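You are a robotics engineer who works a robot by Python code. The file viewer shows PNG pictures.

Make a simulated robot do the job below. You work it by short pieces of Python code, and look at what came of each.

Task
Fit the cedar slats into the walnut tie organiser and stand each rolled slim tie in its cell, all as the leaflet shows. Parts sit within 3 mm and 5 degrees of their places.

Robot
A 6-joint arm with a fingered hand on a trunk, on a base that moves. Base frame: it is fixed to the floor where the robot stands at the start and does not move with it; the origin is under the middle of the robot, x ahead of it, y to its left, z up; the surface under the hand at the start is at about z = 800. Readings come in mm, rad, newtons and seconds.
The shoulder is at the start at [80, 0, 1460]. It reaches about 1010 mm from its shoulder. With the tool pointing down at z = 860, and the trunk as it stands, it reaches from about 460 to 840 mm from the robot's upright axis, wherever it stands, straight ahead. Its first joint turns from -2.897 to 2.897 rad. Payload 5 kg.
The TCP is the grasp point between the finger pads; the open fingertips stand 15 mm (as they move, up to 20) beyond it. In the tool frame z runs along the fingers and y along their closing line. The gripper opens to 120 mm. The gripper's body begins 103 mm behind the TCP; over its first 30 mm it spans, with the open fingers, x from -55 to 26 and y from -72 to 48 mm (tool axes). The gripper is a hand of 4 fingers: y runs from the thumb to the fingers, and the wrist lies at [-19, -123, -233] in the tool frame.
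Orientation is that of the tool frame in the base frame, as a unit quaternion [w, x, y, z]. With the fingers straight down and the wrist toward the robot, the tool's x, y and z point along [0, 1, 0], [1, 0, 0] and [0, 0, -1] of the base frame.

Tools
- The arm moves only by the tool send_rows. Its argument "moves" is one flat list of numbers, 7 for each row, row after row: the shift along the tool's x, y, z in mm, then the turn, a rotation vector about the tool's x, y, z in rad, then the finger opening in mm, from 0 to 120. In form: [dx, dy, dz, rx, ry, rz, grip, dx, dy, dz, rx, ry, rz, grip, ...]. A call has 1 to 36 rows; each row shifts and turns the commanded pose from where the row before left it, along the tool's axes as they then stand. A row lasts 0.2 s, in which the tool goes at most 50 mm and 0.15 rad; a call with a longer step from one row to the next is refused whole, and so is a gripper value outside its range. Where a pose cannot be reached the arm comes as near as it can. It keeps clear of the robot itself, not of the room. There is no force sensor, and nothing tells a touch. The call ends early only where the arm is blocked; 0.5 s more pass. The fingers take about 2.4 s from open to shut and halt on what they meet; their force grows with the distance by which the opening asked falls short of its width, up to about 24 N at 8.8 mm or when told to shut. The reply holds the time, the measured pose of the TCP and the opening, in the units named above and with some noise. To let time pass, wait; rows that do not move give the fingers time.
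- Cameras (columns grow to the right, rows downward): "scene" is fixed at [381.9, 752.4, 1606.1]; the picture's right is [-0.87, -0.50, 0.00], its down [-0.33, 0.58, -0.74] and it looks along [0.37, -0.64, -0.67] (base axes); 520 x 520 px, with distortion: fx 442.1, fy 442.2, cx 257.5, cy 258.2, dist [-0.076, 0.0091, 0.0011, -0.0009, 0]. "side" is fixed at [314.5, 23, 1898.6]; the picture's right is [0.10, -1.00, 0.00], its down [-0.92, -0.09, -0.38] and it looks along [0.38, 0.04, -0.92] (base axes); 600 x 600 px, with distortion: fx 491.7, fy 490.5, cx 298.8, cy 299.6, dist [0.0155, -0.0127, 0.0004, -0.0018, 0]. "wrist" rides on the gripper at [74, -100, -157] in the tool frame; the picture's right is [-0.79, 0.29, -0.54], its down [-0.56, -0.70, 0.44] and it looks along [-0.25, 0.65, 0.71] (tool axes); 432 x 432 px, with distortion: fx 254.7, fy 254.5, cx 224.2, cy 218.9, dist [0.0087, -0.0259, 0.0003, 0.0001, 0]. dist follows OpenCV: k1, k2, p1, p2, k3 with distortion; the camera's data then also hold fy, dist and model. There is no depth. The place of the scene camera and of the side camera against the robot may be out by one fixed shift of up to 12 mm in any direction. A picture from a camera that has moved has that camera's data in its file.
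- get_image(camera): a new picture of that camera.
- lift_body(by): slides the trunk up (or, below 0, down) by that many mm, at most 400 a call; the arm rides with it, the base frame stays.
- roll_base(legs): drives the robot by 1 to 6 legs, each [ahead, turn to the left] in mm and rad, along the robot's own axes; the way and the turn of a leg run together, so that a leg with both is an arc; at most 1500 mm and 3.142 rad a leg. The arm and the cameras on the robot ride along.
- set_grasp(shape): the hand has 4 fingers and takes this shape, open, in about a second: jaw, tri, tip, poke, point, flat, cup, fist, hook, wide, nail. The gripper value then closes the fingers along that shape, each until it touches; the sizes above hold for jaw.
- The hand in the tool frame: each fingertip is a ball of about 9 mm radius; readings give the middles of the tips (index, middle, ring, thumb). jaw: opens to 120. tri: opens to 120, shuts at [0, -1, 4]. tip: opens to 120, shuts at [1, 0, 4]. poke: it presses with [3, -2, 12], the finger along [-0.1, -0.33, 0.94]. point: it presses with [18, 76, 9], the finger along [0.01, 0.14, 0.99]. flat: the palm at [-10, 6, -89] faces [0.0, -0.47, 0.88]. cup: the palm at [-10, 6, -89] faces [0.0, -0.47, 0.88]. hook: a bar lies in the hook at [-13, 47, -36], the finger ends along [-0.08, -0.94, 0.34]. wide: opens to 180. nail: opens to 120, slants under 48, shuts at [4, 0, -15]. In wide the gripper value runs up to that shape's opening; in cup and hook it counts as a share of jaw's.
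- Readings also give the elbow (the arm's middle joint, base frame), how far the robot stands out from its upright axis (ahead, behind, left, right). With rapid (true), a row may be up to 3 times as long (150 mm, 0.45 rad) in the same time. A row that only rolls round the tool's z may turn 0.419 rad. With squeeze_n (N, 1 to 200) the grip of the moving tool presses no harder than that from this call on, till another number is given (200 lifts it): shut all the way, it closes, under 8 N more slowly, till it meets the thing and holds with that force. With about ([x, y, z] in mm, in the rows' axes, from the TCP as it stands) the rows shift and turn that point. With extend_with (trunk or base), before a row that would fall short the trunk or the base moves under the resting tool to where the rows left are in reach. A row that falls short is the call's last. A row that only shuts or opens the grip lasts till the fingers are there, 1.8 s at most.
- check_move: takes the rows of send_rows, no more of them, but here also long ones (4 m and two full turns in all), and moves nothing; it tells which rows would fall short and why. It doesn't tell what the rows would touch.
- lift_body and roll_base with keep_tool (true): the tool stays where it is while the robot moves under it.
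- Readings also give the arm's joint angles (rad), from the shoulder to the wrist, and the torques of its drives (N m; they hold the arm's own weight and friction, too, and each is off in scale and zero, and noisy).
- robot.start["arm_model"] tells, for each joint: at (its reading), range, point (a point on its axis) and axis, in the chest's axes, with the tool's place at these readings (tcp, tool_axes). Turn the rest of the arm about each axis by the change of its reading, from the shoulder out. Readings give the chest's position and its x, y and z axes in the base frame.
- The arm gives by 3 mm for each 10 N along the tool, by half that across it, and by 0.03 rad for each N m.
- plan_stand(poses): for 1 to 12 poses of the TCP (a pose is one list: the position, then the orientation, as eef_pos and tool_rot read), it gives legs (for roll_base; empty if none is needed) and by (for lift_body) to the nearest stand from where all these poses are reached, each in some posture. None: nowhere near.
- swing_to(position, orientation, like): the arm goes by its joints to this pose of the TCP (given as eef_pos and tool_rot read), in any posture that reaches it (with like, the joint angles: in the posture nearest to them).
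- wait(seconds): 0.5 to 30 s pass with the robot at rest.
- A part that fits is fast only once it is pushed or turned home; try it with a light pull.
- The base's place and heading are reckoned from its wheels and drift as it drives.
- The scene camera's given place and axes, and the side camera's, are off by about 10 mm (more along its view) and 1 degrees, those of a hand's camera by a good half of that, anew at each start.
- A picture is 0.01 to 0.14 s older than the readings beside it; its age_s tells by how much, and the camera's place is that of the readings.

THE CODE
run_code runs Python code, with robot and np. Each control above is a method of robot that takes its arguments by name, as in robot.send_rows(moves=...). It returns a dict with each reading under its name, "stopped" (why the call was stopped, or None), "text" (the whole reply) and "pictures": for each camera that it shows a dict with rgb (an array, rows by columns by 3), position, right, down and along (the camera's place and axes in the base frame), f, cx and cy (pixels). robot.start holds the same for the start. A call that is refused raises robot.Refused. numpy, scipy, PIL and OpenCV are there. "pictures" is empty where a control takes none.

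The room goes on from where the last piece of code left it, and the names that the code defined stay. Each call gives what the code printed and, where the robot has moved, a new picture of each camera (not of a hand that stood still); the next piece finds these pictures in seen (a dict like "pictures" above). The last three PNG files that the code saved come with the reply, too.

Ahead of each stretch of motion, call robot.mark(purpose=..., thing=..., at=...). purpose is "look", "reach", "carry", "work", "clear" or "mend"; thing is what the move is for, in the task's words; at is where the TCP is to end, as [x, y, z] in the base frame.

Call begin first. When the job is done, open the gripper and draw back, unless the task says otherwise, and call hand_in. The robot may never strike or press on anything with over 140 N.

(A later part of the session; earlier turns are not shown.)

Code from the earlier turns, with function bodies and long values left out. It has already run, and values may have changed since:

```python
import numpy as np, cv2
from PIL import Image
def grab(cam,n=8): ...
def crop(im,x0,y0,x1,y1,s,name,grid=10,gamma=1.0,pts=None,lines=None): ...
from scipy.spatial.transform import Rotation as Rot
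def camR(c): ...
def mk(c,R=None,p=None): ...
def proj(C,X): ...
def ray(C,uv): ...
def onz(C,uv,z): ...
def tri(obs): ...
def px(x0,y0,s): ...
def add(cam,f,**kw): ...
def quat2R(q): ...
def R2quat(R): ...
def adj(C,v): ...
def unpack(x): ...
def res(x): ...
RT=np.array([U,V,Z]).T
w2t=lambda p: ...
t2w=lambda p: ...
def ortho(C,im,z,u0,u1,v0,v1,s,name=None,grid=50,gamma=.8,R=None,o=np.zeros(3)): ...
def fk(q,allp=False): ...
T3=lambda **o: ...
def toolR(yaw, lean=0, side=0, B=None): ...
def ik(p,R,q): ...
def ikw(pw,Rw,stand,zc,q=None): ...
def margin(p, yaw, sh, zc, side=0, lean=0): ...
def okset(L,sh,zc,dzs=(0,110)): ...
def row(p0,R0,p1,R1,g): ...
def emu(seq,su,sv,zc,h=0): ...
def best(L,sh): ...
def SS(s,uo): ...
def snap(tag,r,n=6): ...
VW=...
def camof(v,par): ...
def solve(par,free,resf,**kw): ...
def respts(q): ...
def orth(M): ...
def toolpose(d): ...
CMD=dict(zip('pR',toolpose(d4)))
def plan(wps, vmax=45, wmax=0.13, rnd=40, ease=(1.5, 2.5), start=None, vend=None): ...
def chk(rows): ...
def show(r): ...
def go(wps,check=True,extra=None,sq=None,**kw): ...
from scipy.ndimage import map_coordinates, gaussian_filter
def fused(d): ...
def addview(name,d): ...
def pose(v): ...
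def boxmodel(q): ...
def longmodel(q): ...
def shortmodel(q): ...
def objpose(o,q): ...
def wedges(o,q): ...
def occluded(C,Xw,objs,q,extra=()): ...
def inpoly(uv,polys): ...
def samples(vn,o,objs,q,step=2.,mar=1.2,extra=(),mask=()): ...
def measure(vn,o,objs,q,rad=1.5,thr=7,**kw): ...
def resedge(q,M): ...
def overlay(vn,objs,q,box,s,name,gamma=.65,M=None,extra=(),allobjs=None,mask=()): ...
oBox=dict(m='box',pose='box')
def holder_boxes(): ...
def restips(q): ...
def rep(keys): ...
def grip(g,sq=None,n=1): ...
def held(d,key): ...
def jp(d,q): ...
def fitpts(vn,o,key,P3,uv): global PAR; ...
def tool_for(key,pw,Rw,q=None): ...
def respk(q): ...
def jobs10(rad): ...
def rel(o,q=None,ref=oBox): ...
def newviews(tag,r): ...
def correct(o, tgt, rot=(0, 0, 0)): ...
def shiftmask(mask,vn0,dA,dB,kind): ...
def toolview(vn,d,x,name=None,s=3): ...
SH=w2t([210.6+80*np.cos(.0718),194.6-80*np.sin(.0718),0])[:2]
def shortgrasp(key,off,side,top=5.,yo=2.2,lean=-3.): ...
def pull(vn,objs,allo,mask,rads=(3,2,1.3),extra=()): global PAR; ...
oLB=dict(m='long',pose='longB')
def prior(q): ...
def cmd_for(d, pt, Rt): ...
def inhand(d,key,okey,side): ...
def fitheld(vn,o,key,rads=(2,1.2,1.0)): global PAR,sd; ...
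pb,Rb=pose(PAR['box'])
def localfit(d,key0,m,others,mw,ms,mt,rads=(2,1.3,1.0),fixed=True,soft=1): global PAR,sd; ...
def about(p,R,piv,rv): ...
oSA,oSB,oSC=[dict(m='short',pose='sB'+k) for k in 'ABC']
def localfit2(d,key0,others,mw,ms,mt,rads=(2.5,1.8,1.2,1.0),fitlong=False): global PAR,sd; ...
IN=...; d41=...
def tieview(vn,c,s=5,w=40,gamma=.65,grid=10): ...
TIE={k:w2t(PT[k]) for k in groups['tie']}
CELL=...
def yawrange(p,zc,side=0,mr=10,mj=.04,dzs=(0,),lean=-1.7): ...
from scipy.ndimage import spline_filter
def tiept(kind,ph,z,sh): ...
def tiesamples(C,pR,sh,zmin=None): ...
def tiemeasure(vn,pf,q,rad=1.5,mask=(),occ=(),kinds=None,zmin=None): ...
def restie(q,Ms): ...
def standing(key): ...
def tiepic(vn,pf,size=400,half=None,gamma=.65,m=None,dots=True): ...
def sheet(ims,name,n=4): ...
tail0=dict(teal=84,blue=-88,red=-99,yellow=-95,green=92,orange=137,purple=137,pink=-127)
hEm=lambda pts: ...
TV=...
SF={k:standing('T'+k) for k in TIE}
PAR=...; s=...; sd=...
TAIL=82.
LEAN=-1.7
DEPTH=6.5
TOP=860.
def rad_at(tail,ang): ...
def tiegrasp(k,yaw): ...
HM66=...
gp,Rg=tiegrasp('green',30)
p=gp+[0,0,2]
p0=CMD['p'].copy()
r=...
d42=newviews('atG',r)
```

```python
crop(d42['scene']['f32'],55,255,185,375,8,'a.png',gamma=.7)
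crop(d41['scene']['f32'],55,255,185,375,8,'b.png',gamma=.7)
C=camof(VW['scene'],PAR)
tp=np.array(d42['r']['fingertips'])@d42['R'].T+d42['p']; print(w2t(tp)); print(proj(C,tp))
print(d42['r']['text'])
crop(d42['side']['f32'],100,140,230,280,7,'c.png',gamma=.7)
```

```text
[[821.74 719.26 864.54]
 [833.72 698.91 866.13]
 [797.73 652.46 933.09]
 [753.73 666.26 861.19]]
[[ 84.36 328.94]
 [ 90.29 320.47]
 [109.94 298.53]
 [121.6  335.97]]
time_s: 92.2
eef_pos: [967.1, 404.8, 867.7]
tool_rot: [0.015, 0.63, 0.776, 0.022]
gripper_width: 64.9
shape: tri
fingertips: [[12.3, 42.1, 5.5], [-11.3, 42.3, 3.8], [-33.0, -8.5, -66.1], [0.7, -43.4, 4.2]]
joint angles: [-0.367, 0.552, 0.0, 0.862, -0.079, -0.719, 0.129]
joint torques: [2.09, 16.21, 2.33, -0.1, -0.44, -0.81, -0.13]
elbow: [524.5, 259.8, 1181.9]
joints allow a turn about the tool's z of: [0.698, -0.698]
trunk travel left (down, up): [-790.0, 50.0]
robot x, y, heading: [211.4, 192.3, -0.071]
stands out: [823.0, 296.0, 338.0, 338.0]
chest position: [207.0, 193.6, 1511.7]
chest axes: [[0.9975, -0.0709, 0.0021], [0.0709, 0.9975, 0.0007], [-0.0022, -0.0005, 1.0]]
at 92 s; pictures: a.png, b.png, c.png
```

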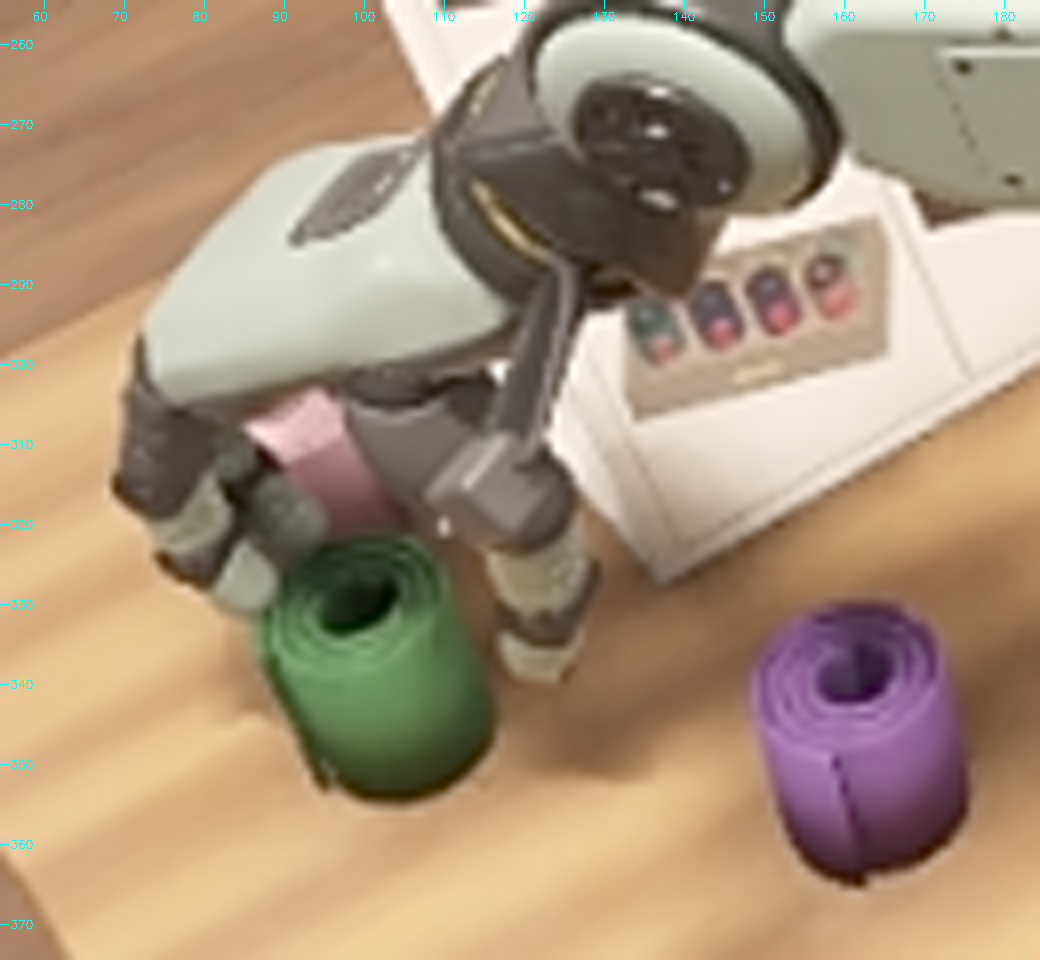

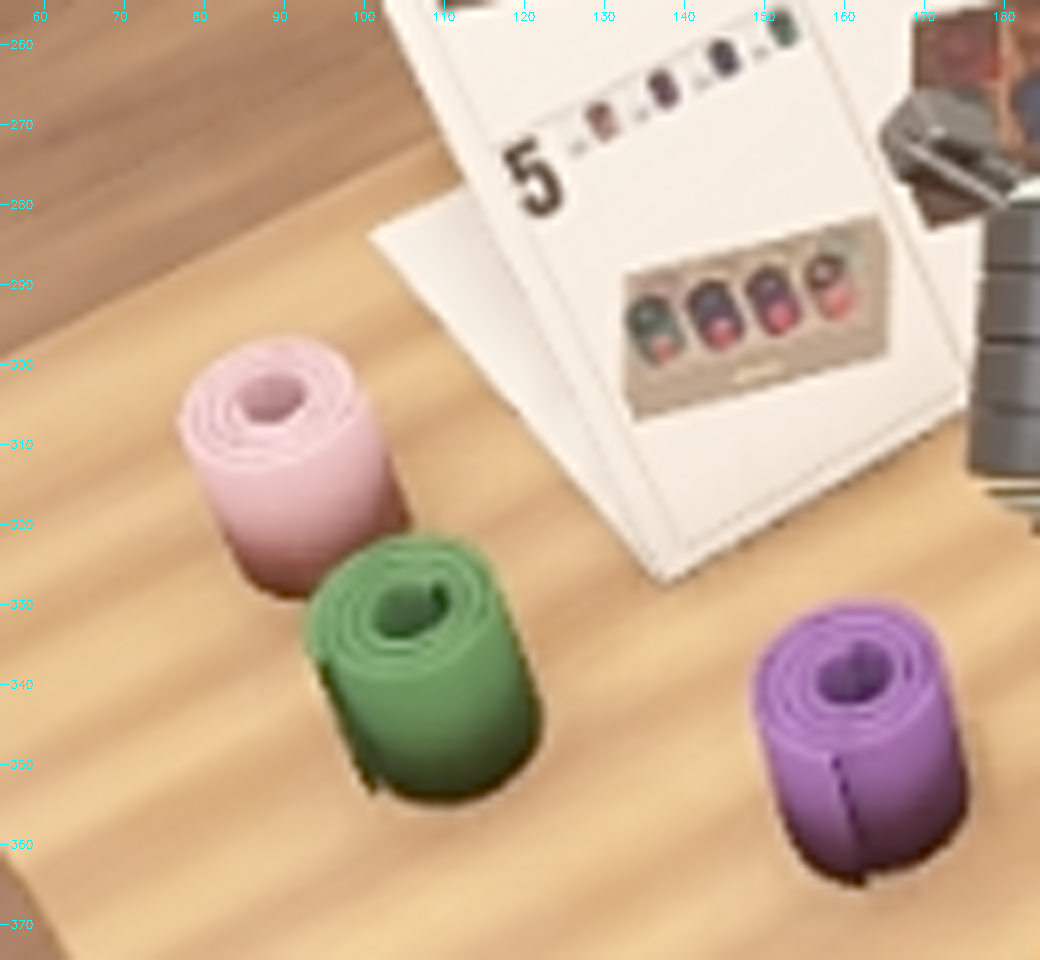

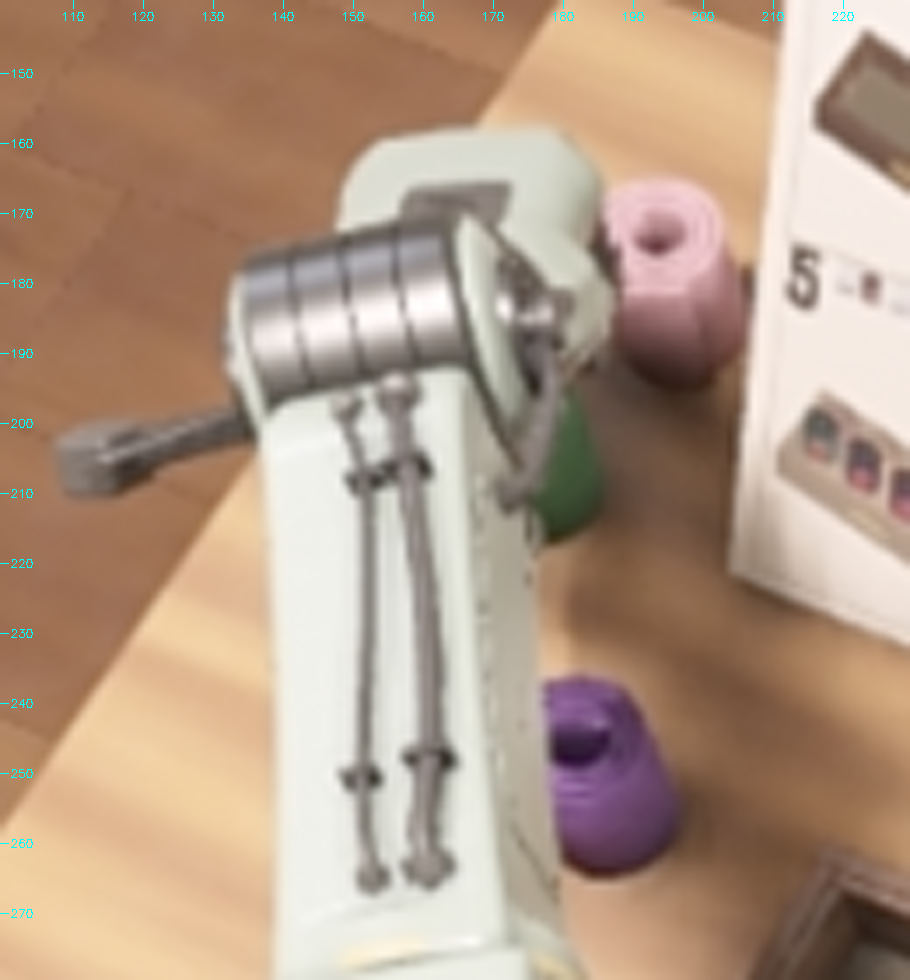

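```python
p=CMD['p']+[0,0,24]; robot.mark(purpose='mend',thing='green tie',at=[float(a) for a in p])
r=go([(p,CMD['R'],66,12)],ease=(.5,1)); d43=newviews('upG',r)
HM66=[[(187,330),(193,310),(213,299),(240,290),(246,270),(250,250),(236,243),(234,232),(215,230),(216,208),(245,165),(300,130),(432,130),(432,360),(350,300),(290,340),(262,352),(228,352),(195,345)]]
C=camof(VW['scene'],PAR); g=w2t(onz(C,px(55,255,8)(357,600),860)); print(g)
PAR['Tgreen'][:2]=g[:2]
sheet([tiepic('w43',SF['green'],600,half=60),tiepic('w43',SF['green'],600,half=60,dots=False)],'a.png',2)
```

```text
3 rows
t 93.3 tcp(table) [788.3 685.5 882.1] err [-3.4 -0.7 -1.2] rot err mrad [ 3.  -0.4  2.8] w 66.0 stopped None
  tips [[10.9, 42.1, 5.6], [-11.6, 41.6, 4.9], [-33.0, -8.5, -66.1], [0.7, -43.4, 4.2]] q [-0.368, 0.532, 0.0, 0.949, -0.079, -0.808, 0.127] chest z 1510.9 tq [1.48, 26.69, 1.26, 5.97, -0.24, 1.57, 0.06]
[802.79 694.58 860.  ]
at 93 s; pictures: scene, wrist, side, a.png
```

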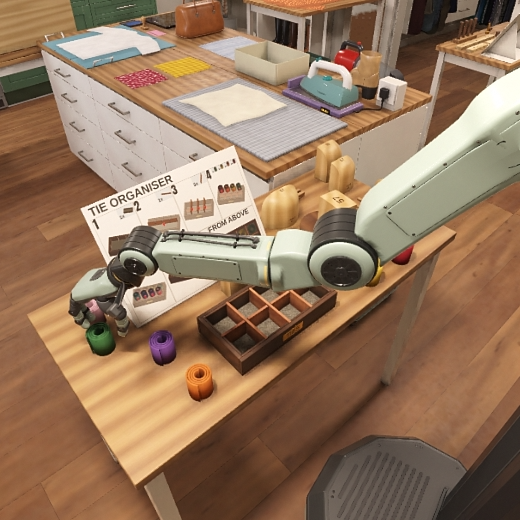

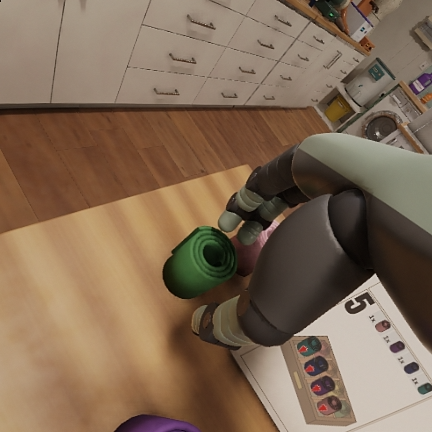

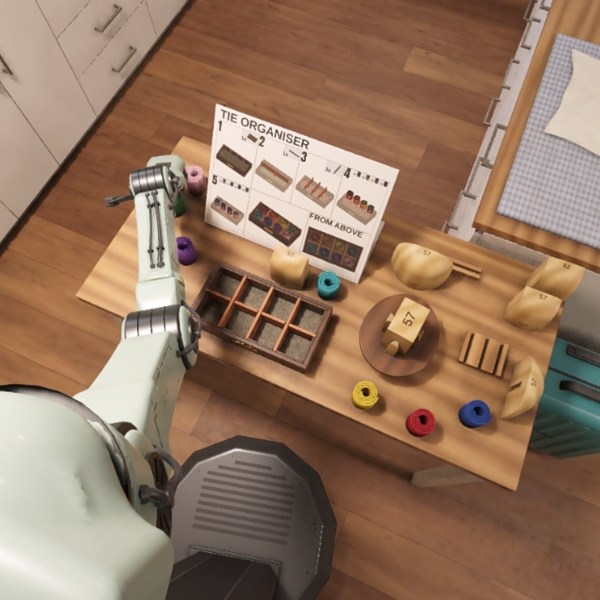

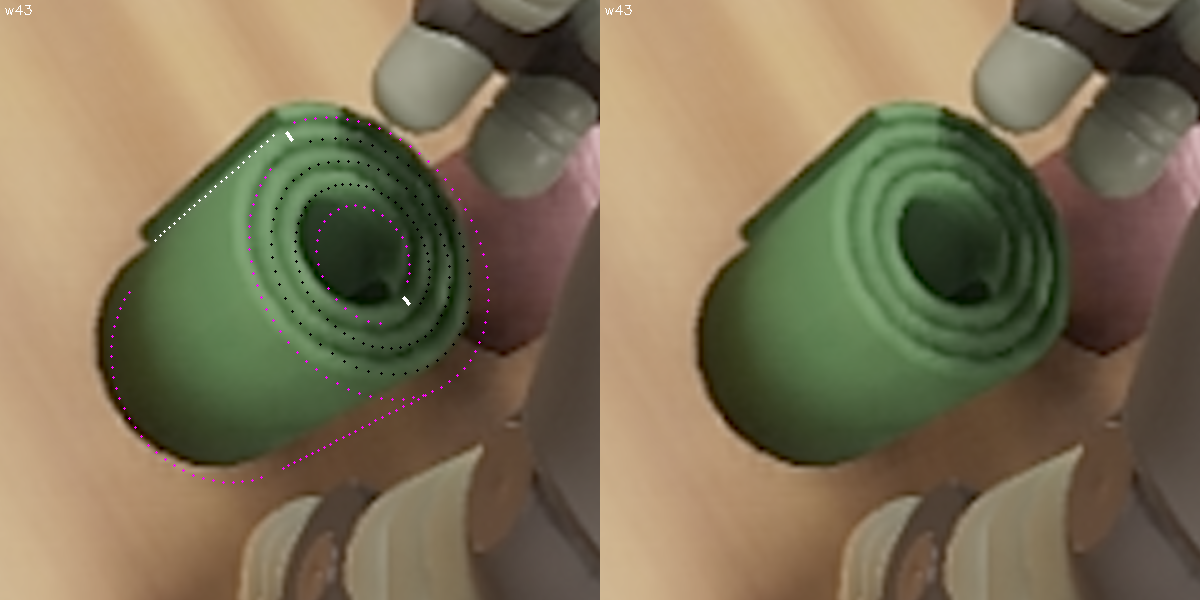

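```python
def tiescore(vn,pR,mask):
    C=camof(VW[vn],PAR); K,PH,ZZ,Xw,uv,tg=tiesamples(C,pR,PAR['tied']); im=VW[vn]['c']['f32']
    if 'gr' not in VW[vn]:
        b=cv2.GaussianBlur(im,(0,0),.8); VW[vn]['gr']=(cv2.Sobel(b,-1,1,0)/8,cv2.Sobel(b,-1,0,1)/8)
        mm=np.zeros(im.shape[:2],np.uint8)
        for P_ in mask: cv2.fillPoly(mm,[np.array(P_,np.int32)],1)
        VW[vn]['mm']=mm
    ok=np.isin(K,[0,2,4,6,7]); uv=uv[ok].astype(np.float32); tg=tg[ok]
    gx,gy=[cv2.remap(g,uv[None,:,0],uv[None,:,1],cv2.INTER_LINEAR)[0] for g in VW[vn]['gr']]; m=cv2.remap(VW[vn]['mm'],uv[None,:,0],uv[None,:,1],cv2.INTER_NEAREST)[0]==0
    return (np.sqrt(np.linalg.norm(-gx*tg[:,1:]+gy*tg[:,:1],axis=1))*m).sum()/max(m.sum(),40)
def fitstanding(k,d,mask,rng=6,rads=(2,1.5,1.1,1),fixed=()):
    global PAR,sd
    key='T'+k; T0=PAR[key].copy(); vn=d['vn']; best=(-1,None)
    for du in np.arange(-rng,rng+.1,1.5):
        for dv in np.arange(-rng,rng+.1,1.5):
            T=T0+[du,dv,0,0]; sc=tiescore(vn,standing(key)({key:T}),mask)
            if sc>best[0]: best=(sc,T)
    PAR[key]=best[1]
    for rad in rads:
        Ms=[tiemeasure(vn,SF[k],PAR,rad=rad,mask=mask)]+[tiemeasure(v,SF[k],PAR,rad=1.2,mask=m) for v,m in fixed]
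        PAR,sd,s=solve(PAR,[key],lambda q:np.r_[restie(q,Ms),(q[key][2]-859.7)/.5],max_nfev=15)
    print(k,PAR[key]*[1,1,1,57.3],'moved',(PAR[key]-T0)*[1,1,1,57.3],'cost',round(s.cost,1),len(s.fun))
fitstanding('green',d43,HM66)
sheet([tiepic('w43',SF['green'],500,half=55),tiepic('scene43',SF['green'],500),tiepic('w42',SF['green'],500,half=55)],'a.png',3)
```

```text
green [801.39 698.75 860.28  87.56] moved [-1.4   4.17  0.29 -3.45] cost 21.9 293
at 93 s; pictures: a.png
```

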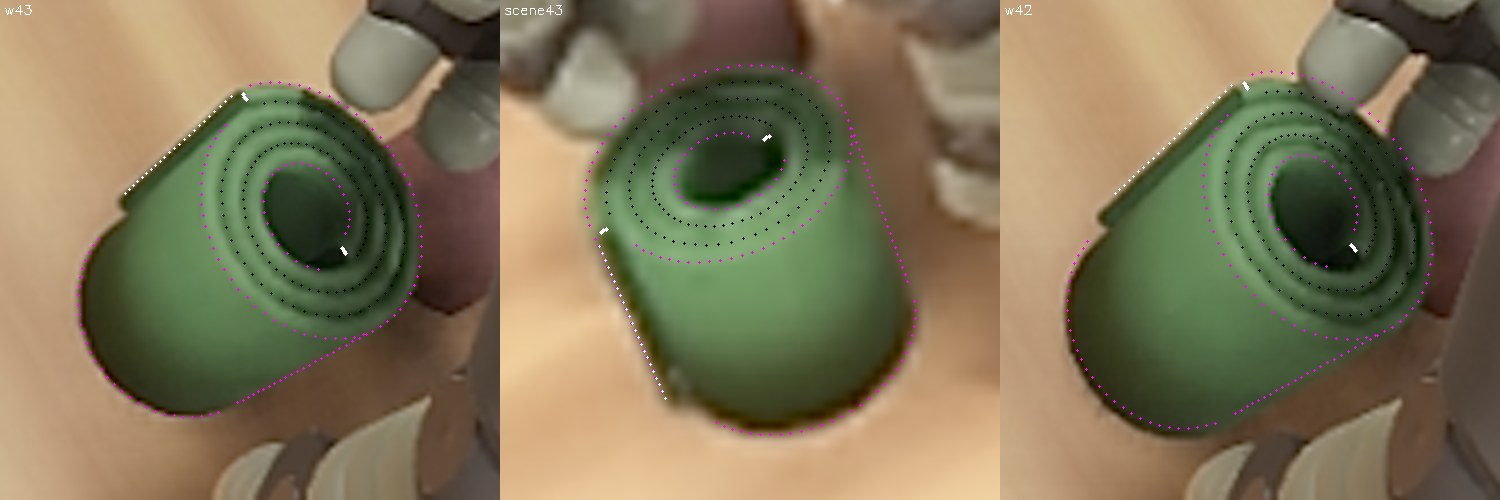

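```python
gp,Rg=tiegrasp('green',30); p,R=cmd_for(d43,gp,Rg); robot.mark(purpose='reach',thing='green tie',at=[float(a) for a in gp])
r=go([(p+[0,0,22],R,66,12),(p,R,66,10)],rnd=6,ease=(1,1.5)); d44=newviews('atG2',r)
fitstanding('green',d44,HM66,rng=3)
def intool(d,pf):
    p,R=jp(d,PAR); po,Ro=pf(PAR); return R.T@(po-p)
print('tie top in tool',intool(d44,SF['green']),'wanted',Rg.T@(t2w(PAR['Tgreen'][:3])-gp))
sheet([tiepic('w44',SF['green'],600,half=65),tiepic('scene44',SF['green'],600,half=35,dots=False)],'a.png',2)
```

```text
6 rows
t 94.9 tcp(table) [800.4 698.7 856.2] err [-5.1 -1.9 -2.8] rot err mrad [ 4.9 -0.7  4.1] w 66.0 stopped None
  tips [[10.9, 42.1, 5.6], [-11.6, 41.6, 4.9], [-33.0, -8.5, -66.1], [0.7, -43.4, 4.2]] q [-0.374, 0.641, 0.0, 0.681, -0.098, -0.648, 0.155] chest z 1510.9 tq [1.81, 27.46, 1.73, 6.86, -0.1, 1.62, 0.24]
green [800.89 699.54 860.45  87.7 ] moved [-0.5   0.79  0.17  0.14] cost 13.4 215
tie top in tool [ 0.99  0.35 -3.48] wanted [ 0.93 -0.61 -3.15]
at 95 s; pictures: scene, wrist, side, a.png
```

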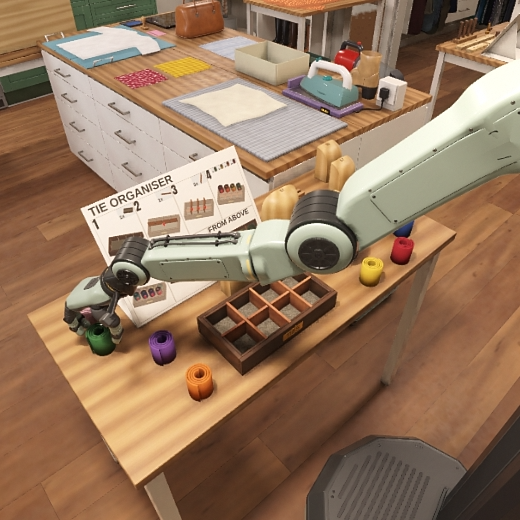

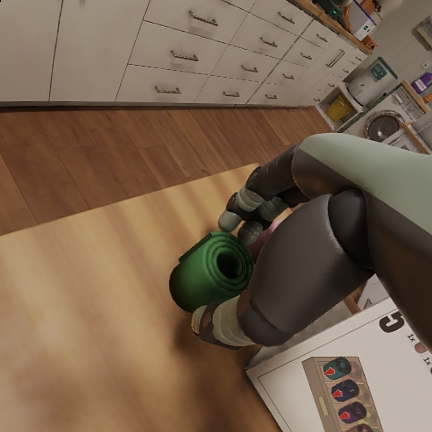

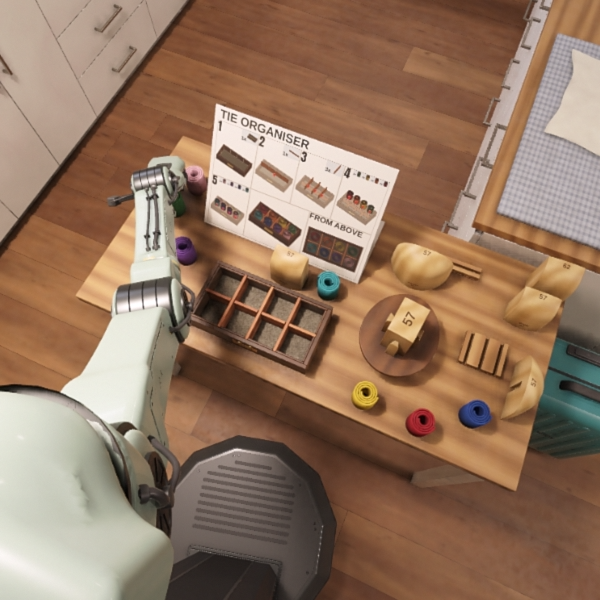

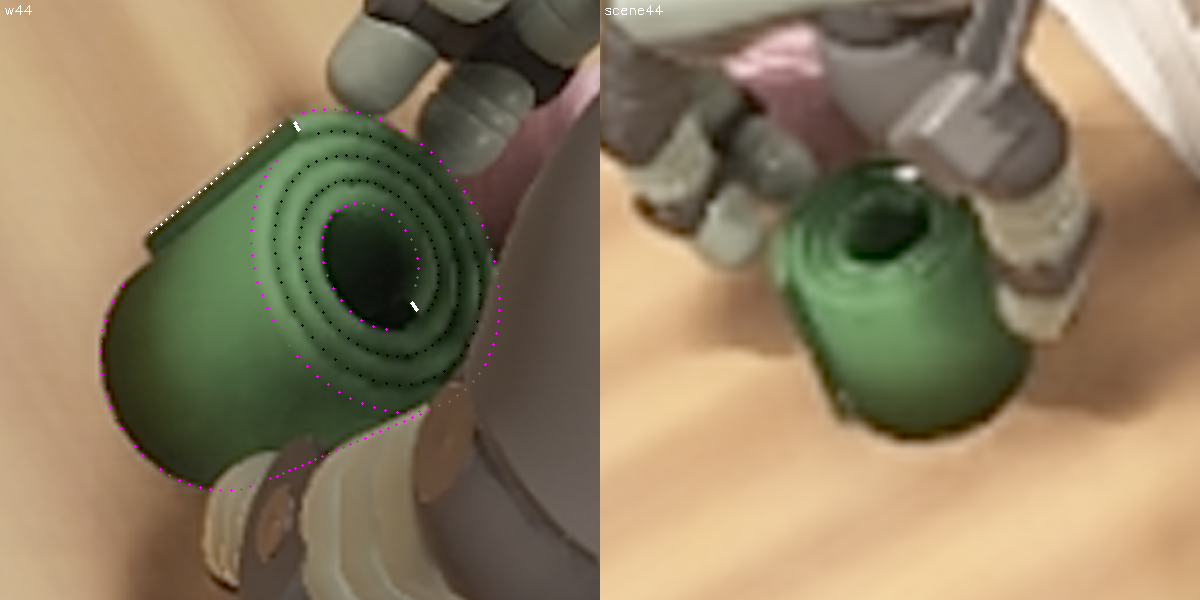

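```python
r=grip(0,sq=8); d45=newviews('gripG',r)
robot.mark(purpose='carry',thing='green tie',at=[float(a) for a in t2w([*CELL['green'][:2],870])])
p=CMD['p'].copy()
r=go([(p+[0,0,15],CMD['R'],0,14),(p+t2w([-15,-10,85]),CMD['R'],0)],rnd=6); d46=newviews('liftG',r)
def heldtie(d,key): return lambda q:(lambda p,R:(p+R@q[key][:3],R@Rot.from_rotvec([q[key][3],q[key][4],0]).as_matrix()@np.diag([1,-1,-1.])@Rot.from_rotvec([0,0,q[key][5]]).as_matrix()))(*jp(d,q))
def inithold(d,k,key):
    p,R=jp(d,PAR); po,Ro=SF[k](PAR); Q=R.T@Ro; zt=-Q[:,2]; rv=np.array([-zt[1],zt[0],0]); W=np.diag([1,-1,-1.])@Rot.from_rotvec(rv).as_matrix().T@Q
    PAR[key]=np.r_[R.T@(po-p),rv[:2],np.arctan2(W[1,0],W[0,0])]
inithold(d44,'green','hG'); print(PAR['hG'])
sheet([tiepic('w45',heldtie(d45,'hG'),600,half=65),tiepic('w46',heldtie(d46,'hG'),600,half=65)],'a.png',2)
crop(d46['wrist']['f32'],150,180,310,360,6,'b.png',gamma=.6)
```

```text
t 96.2 tcp(table) [801.2 697.6 855.6] err [-4.3 -2.9 -3.4] rot err mrad [ 4.9 -0.7  4.1] w 48.0 stopped None
  tips [[10.6, 31.5, 4.5], [-11.2, 32.0, 5.3], [-33.4, -8.0, -67.9], [0.0, -35.0, 3.3]] q [-0.374, 0.641, 0.0, 0.679, -0.099, -0.646, 0.155] chest z 1510.9 tq [1.17, 27.56, 1.37, 5.95, -0.2, 1.75, 0.19]
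5 rows
t 98.3 tcp(table) [786.5 688.7 938.3] err [-4.  -1.8 -5.7] rot err mrad [-1.4 -0.4 -0.3] w 46.5 stopped None
  tips [[10.9, 31.3, 3.1], [-11.4, 31.1, 4.6], [-33.8, -4.8, -77.5], [0.0, -35.0, 3.3]] q [-0.375, 0.518, 0.0, 1.147, -0.073, -0.995, 0.117] chest z 1510.9 tq [1.55, 26.88, 1.54, 6.55, -0.17, 1.76, 0.15]
[ 0.99  0.35 -3.48  0.03 -0.   -0.57]
at 98 s; pictures: scene, wrist, side, a.png, b.png
```

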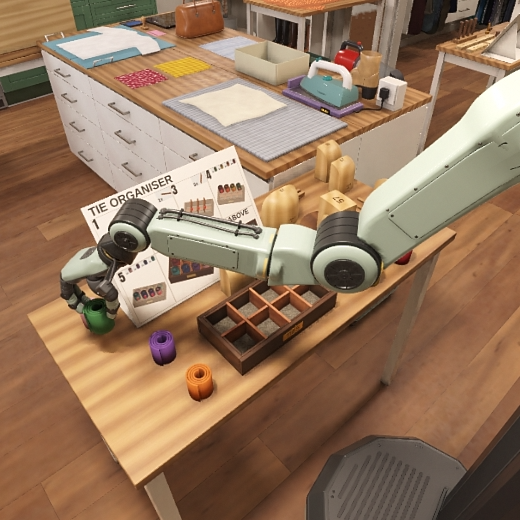

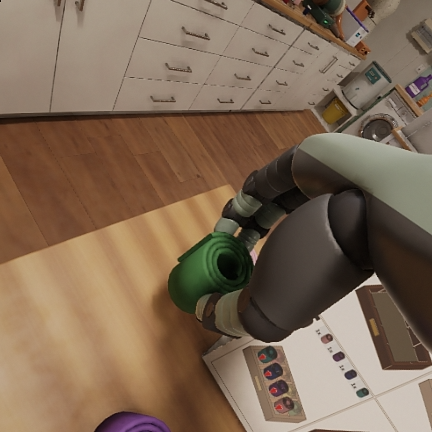

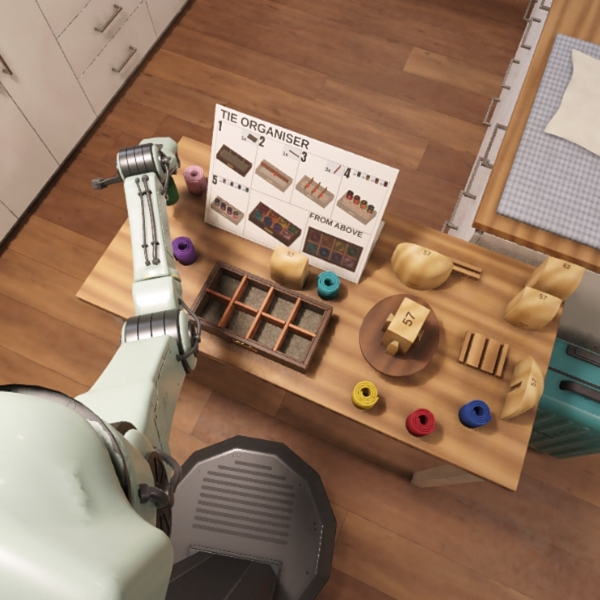

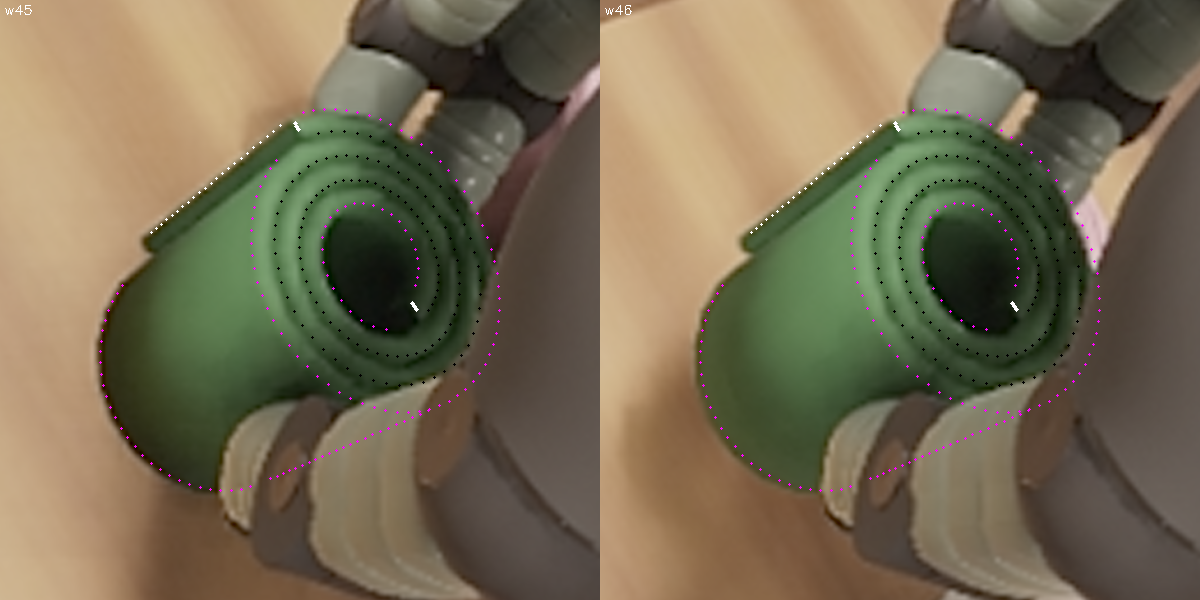

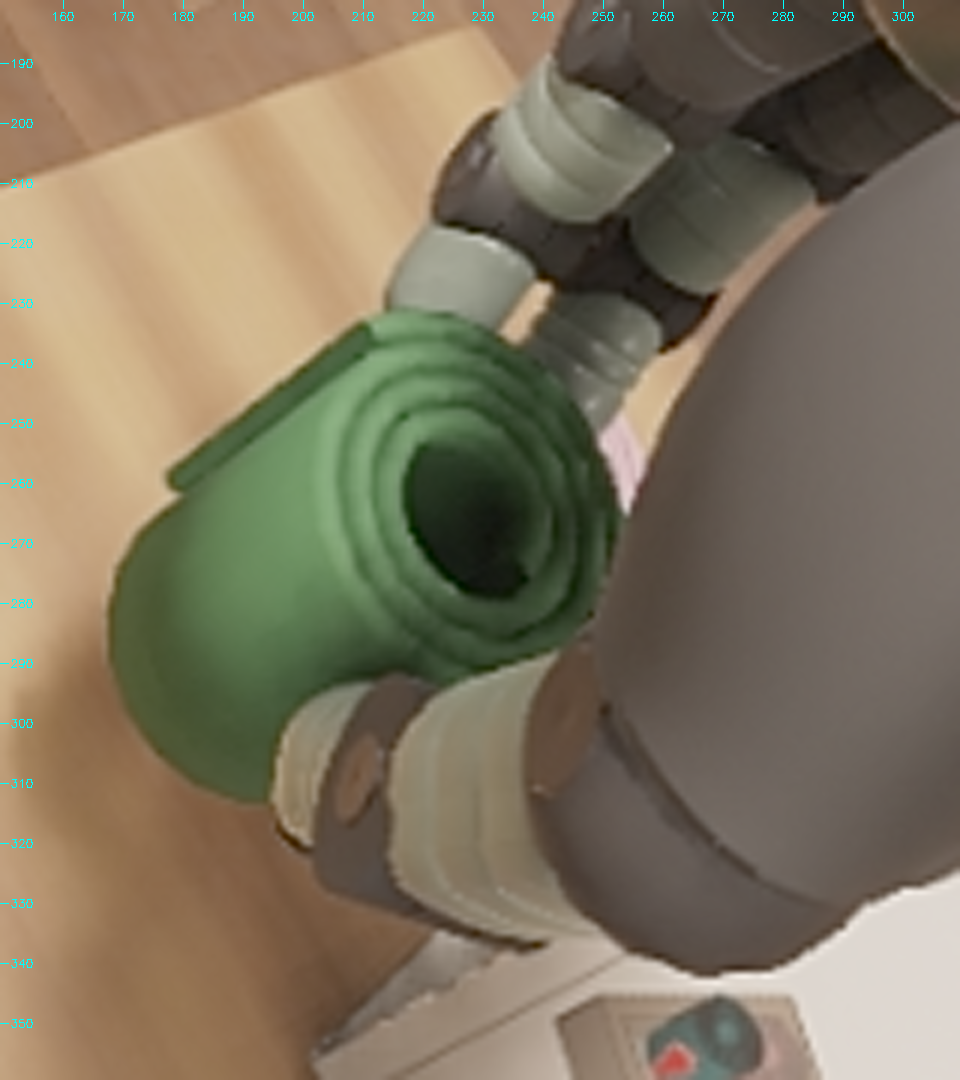

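```python
HM48=[[(193,310),(196,298),(205,291),(224,291),(240,286),(246,278),(249,266),(256,252),(262,244),(258,236),(240,225),(222,218),(222,204),(245,170),(300,130),(432,130),(432,360),(350,300),(290,336),(268,345),(225,340),(200,330),(193,320)]]
HM48f=[HM48[0],[(211,232),(218,216),(245,215),(262,236),(252,254),(240,240),(228,233)]]
def fitheldtie(d,key,rads=(1.8,1.3,1.0)):
    global PAR,sd
    pf=heldtie(d,key); h0=PAR[key].copy()
    for rad in rads:
        Ms=[tiemeasure(d['vn'],pf,PAR,rad=rad,mask=HM48)]
        PAR,sd,s=solve(PAR,[key],lambda q:np.r_[restie(q,Ms),(q[key]-h0)/[2,2,.6,.04,.04,.08]],max_nfev=15)
    print(key,PAR[key]*[1,1,1,57.3,57.3,57.3],'+-',sd[key]*[1,1,1,57.3,57.3,57.3],'cost',round(s.cost,1),len(s.fun)); return pf
def tierel(pf,k):
    p,R=pf(PAR); pb,Rb=pose(PAR['box']); c=Rb.T@(p-t2w(CELL[k])); Q=Rb.T@R; b=c-Q[:,2]*57
    print(k,'top rel cell/rim',c,'bottom',b,'tilt deg',np.degrees(Q[:2,2]),'tail',round(np.degrees(np.arctan2(Q[1,0],Q[0,0])),1)); return c,Q
def tietarget(d,pf,k,ztop):
    p,R=pf(PAR); pb,Rb=pose(PAR['box']); pt=t2w(CELL[k])+[0,0,ztop]; Rt=Rb@Rot.from_rotvec([0,0,np.radians(TAIL)]).as_matrix()
    pj,Rj=jp(d,PAR); dR=Rt@R.T; return pt+dR@(pj-p),dR@Rj
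pf=fitheldtie(d46,'hG')
ph,Rh=tietarget(d46,pf,'green',57+8); print(w2t(ph),np.degrees(np.arctan2(*(w2t(Rh[:,1])[1::-1]))))
p=ph-t2w([-2,-1,-3])
r=go([(t2w([668,500,940]),Rh,0),(p+[0,0,16],Rh,0),(p,Rh,0,16)],rnd=[70,12]); d47=newviews('hovG',r)
pull('w47',[oBox,oLB,oSA],IN,HM48f+[[(160,225),(255,225),(255,320),(160,320)]],rads=(2.5,1.6,1.2))
pf=fitheldtie(d47,'hG'); tierel(pf,'green')
overlay('w47',IN,PAR,(0,100,360,432),3,'a.png',mask=HM48f)
sheet([tiepic('w47',pf,450,half=60),tiepic('scene47',pf,450),tiepic('side47',pf,450)],'b.png',3)
```

```text
hG [  0.89  -0.85  -4.14   1.96   1.33 -32.31] +- [0.14 0.22 0.32 0.2  0.19 0.64] cost 15.9 237
[651.78 264.11 916.78] 24.17149124772431
14 rows
t 101.3 tcp(table) [649.9 264.1 916.2] err [-3.8 -1.  -3.6] rot err mrad [ 1.9 -2.8  2.7] w 45.2 stopped None
  tips [[10.1, 30.8, 5.5], [-11.4, 31.1, 4.6], [-33.8, -4.8, -77.5], [1.7, -34.7, 4.5]] q [0.475, -0.115, 0.0, 1.929, 0.4, -1.258, -0.672] chest z 1510.9 tq [0.92, 11.42, 1.96, 7.0, 0.67, 1.46, 0.24]
w47 [-5.55 -0.76  0.41  0.08  1.18  0.4 ] 92.75210225221781 1074
hG [  1.6   -0.93  -3.97   2.28  -0.3  -33.39] +- [0.16 0.24 0.35 0.28 0.21 0.63] cost 18.5 235
green top rel cell/rim [-1.12  0.22 65.94] bottom [-0.51 -1.43  8.97] tilt deg [-0.62  1.66] tail 81.1
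at 101 s; pictures: scene, wrist, side, a.png, b.png
```

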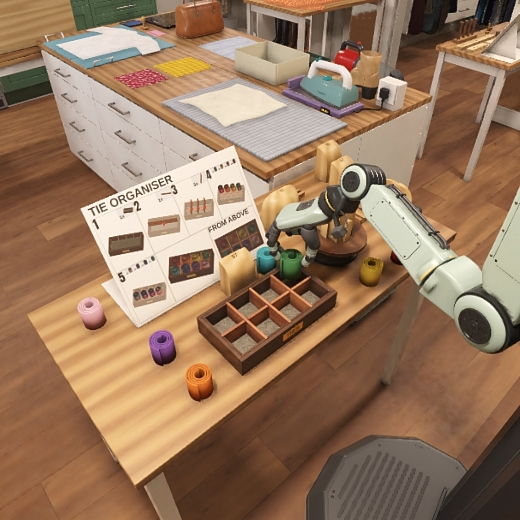

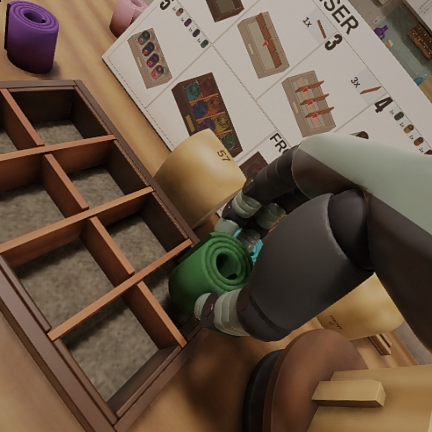

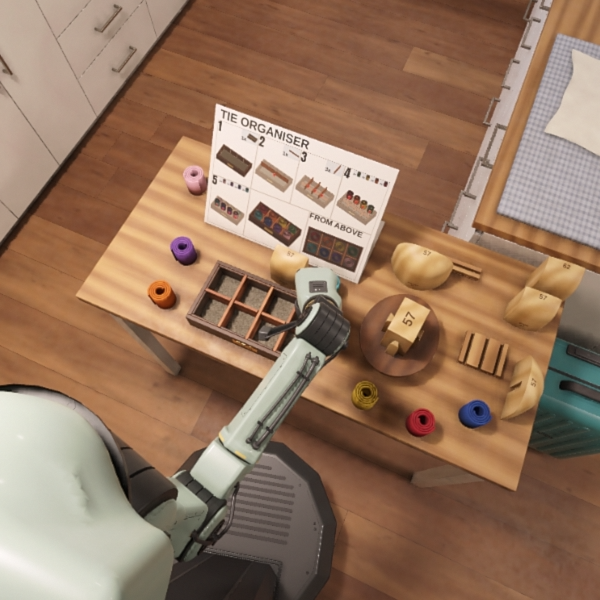

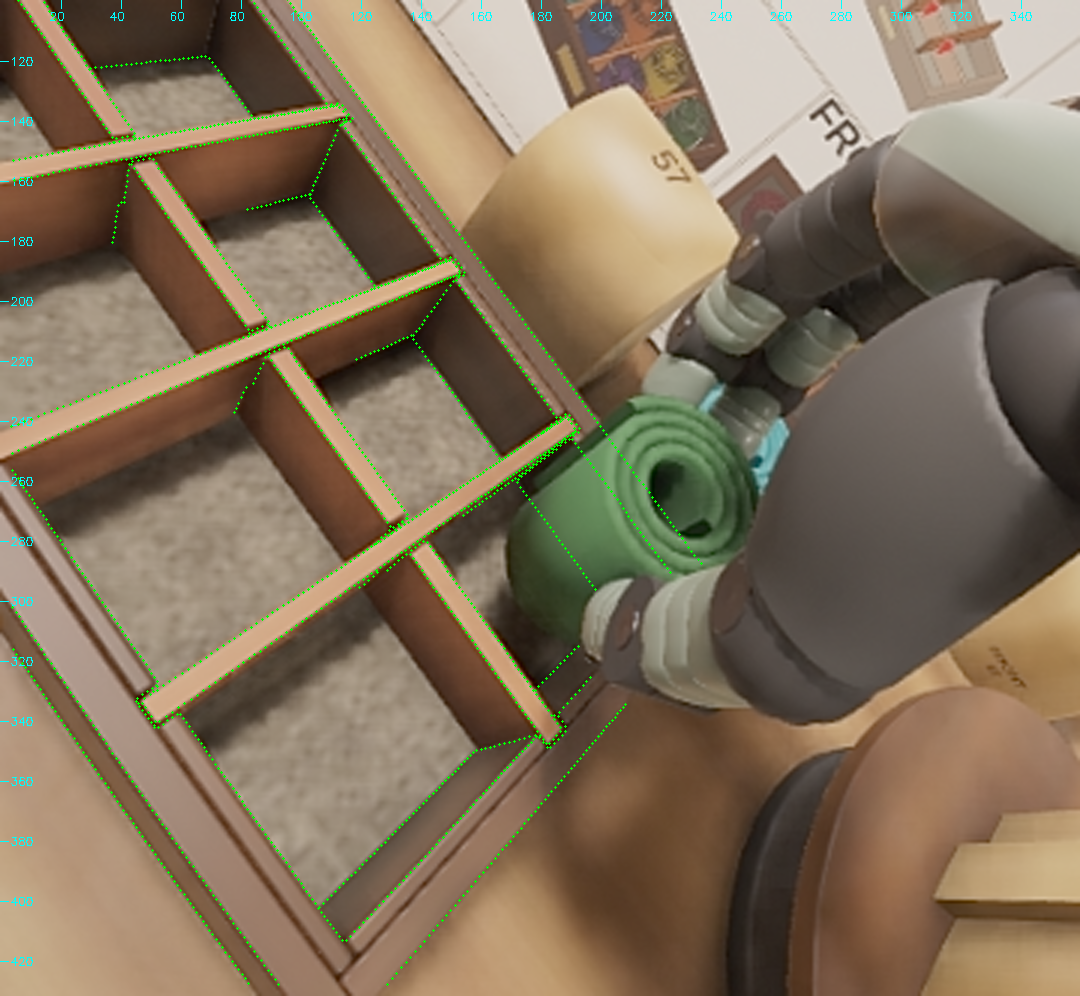

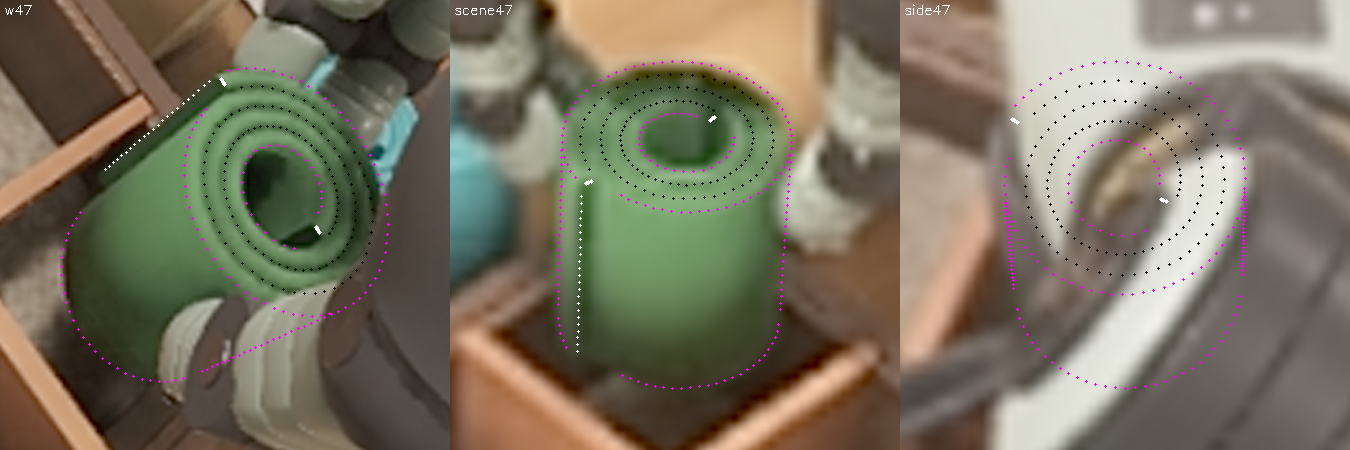

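```python
import inspect
print(CMD)
print(CELL)
pf=heldtie(d47,'hG')
pt,Rt=tietarget(d47,pf,'green',16.5)
print(pt,w2t(pt),Rt)
print(cmd_for(d47,pt,Rt))
```

```text
{'p': array([703.96,  46.42, 919.78]), 'R': array([[-0.1 ,  0.99,  0.03],
       [ 0.99,  0.1 , -0.02],
       [-0.02,  0.03, -1.  ]]), 'g': 0.0}
{'red': array([651.03, 468.6 , 855.87]), 'orange': array([650.85, 400.6 , 855.87]), 'yellow': array([650.67, 332.6 , 855.86]), 'green': array([650.48, 264.6 , 855.86]), 'teal': array([583.03, 468.79, 856.01]), 'blue': array([582.85, 400.79, 856.  ]), 'purple': array([582.67, 332.79, 856.  ]), 'pink': array([582.48, 264.79, 856.  ])}
[701.93  45.54 868.42] [652.13 263.64 868.42] [[-0.12  0.99  0.04]
 [ 0.99  0.12  0.01]
 [ 0.01  0.04 -1.  ]]
(array([704.85,  46.05, 870.29]), array([[-0.12,  0.99,  0.03],
       [ 0.99,  0.12,  0.01],
       [ 0.01,  0.03, -1.  ]]))
at 101 s; pictures: none, as the robot has not moved
```

```python
from PIL import Image
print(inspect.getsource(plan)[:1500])
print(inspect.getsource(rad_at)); print(PAR['tied'], TOP, DEPTH, LEAN)
a=cv2.resize(d47['wrist']['rgb'],None,fx=2,fy=2,interpolation=cv2.INTER_CUBIC) if 'wrist' in d47 else None
print(d47.keys())
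Image.fromarray(a).save('/tmp/w.png')
Image.fromarray(cv2.resize(d47['side']['rgb'],None,fx=1.6,fy=1.6,interpolation=cv2.INTER_CUBIC)).save('/tmp/s.png')
Image.fromarray(cv2.resize(d47['scene']['rgb'],None,fx=1.8,fy=1.8,interpolation=cv2.INTER_CUBIC)).save('/tmp/c.png')
```

```text
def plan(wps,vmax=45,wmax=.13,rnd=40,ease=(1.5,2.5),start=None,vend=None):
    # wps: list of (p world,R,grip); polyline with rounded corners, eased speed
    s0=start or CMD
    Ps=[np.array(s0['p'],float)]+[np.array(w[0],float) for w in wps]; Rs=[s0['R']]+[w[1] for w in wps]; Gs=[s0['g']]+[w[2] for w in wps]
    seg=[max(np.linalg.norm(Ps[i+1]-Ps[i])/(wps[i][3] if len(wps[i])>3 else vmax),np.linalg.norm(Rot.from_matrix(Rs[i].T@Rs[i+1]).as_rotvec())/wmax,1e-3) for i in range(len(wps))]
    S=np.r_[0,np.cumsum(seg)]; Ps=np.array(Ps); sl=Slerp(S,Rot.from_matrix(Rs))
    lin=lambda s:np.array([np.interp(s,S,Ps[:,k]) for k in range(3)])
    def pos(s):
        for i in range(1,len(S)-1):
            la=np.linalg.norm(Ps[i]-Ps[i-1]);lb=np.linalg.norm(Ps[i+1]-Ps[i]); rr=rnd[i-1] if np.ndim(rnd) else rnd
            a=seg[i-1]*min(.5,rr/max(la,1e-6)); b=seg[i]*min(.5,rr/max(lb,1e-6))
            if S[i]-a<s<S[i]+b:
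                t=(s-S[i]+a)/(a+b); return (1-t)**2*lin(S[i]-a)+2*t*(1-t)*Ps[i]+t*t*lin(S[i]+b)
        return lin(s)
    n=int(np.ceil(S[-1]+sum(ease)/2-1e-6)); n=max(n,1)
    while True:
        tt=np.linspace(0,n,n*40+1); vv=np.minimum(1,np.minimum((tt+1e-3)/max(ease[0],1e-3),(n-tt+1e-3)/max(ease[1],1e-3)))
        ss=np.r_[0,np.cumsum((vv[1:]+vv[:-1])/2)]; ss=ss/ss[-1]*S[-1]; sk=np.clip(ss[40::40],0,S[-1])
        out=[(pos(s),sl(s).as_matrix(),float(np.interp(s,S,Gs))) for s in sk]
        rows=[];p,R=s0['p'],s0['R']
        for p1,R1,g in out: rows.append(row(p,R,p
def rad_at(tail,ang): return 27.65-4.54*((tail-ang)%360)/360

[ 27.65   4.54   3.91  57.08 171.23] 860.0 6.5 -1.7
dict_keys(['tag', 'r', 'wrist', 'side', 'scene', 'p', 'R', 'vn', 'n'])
at 101 s; pictures: w.png, s.png, c.png
```

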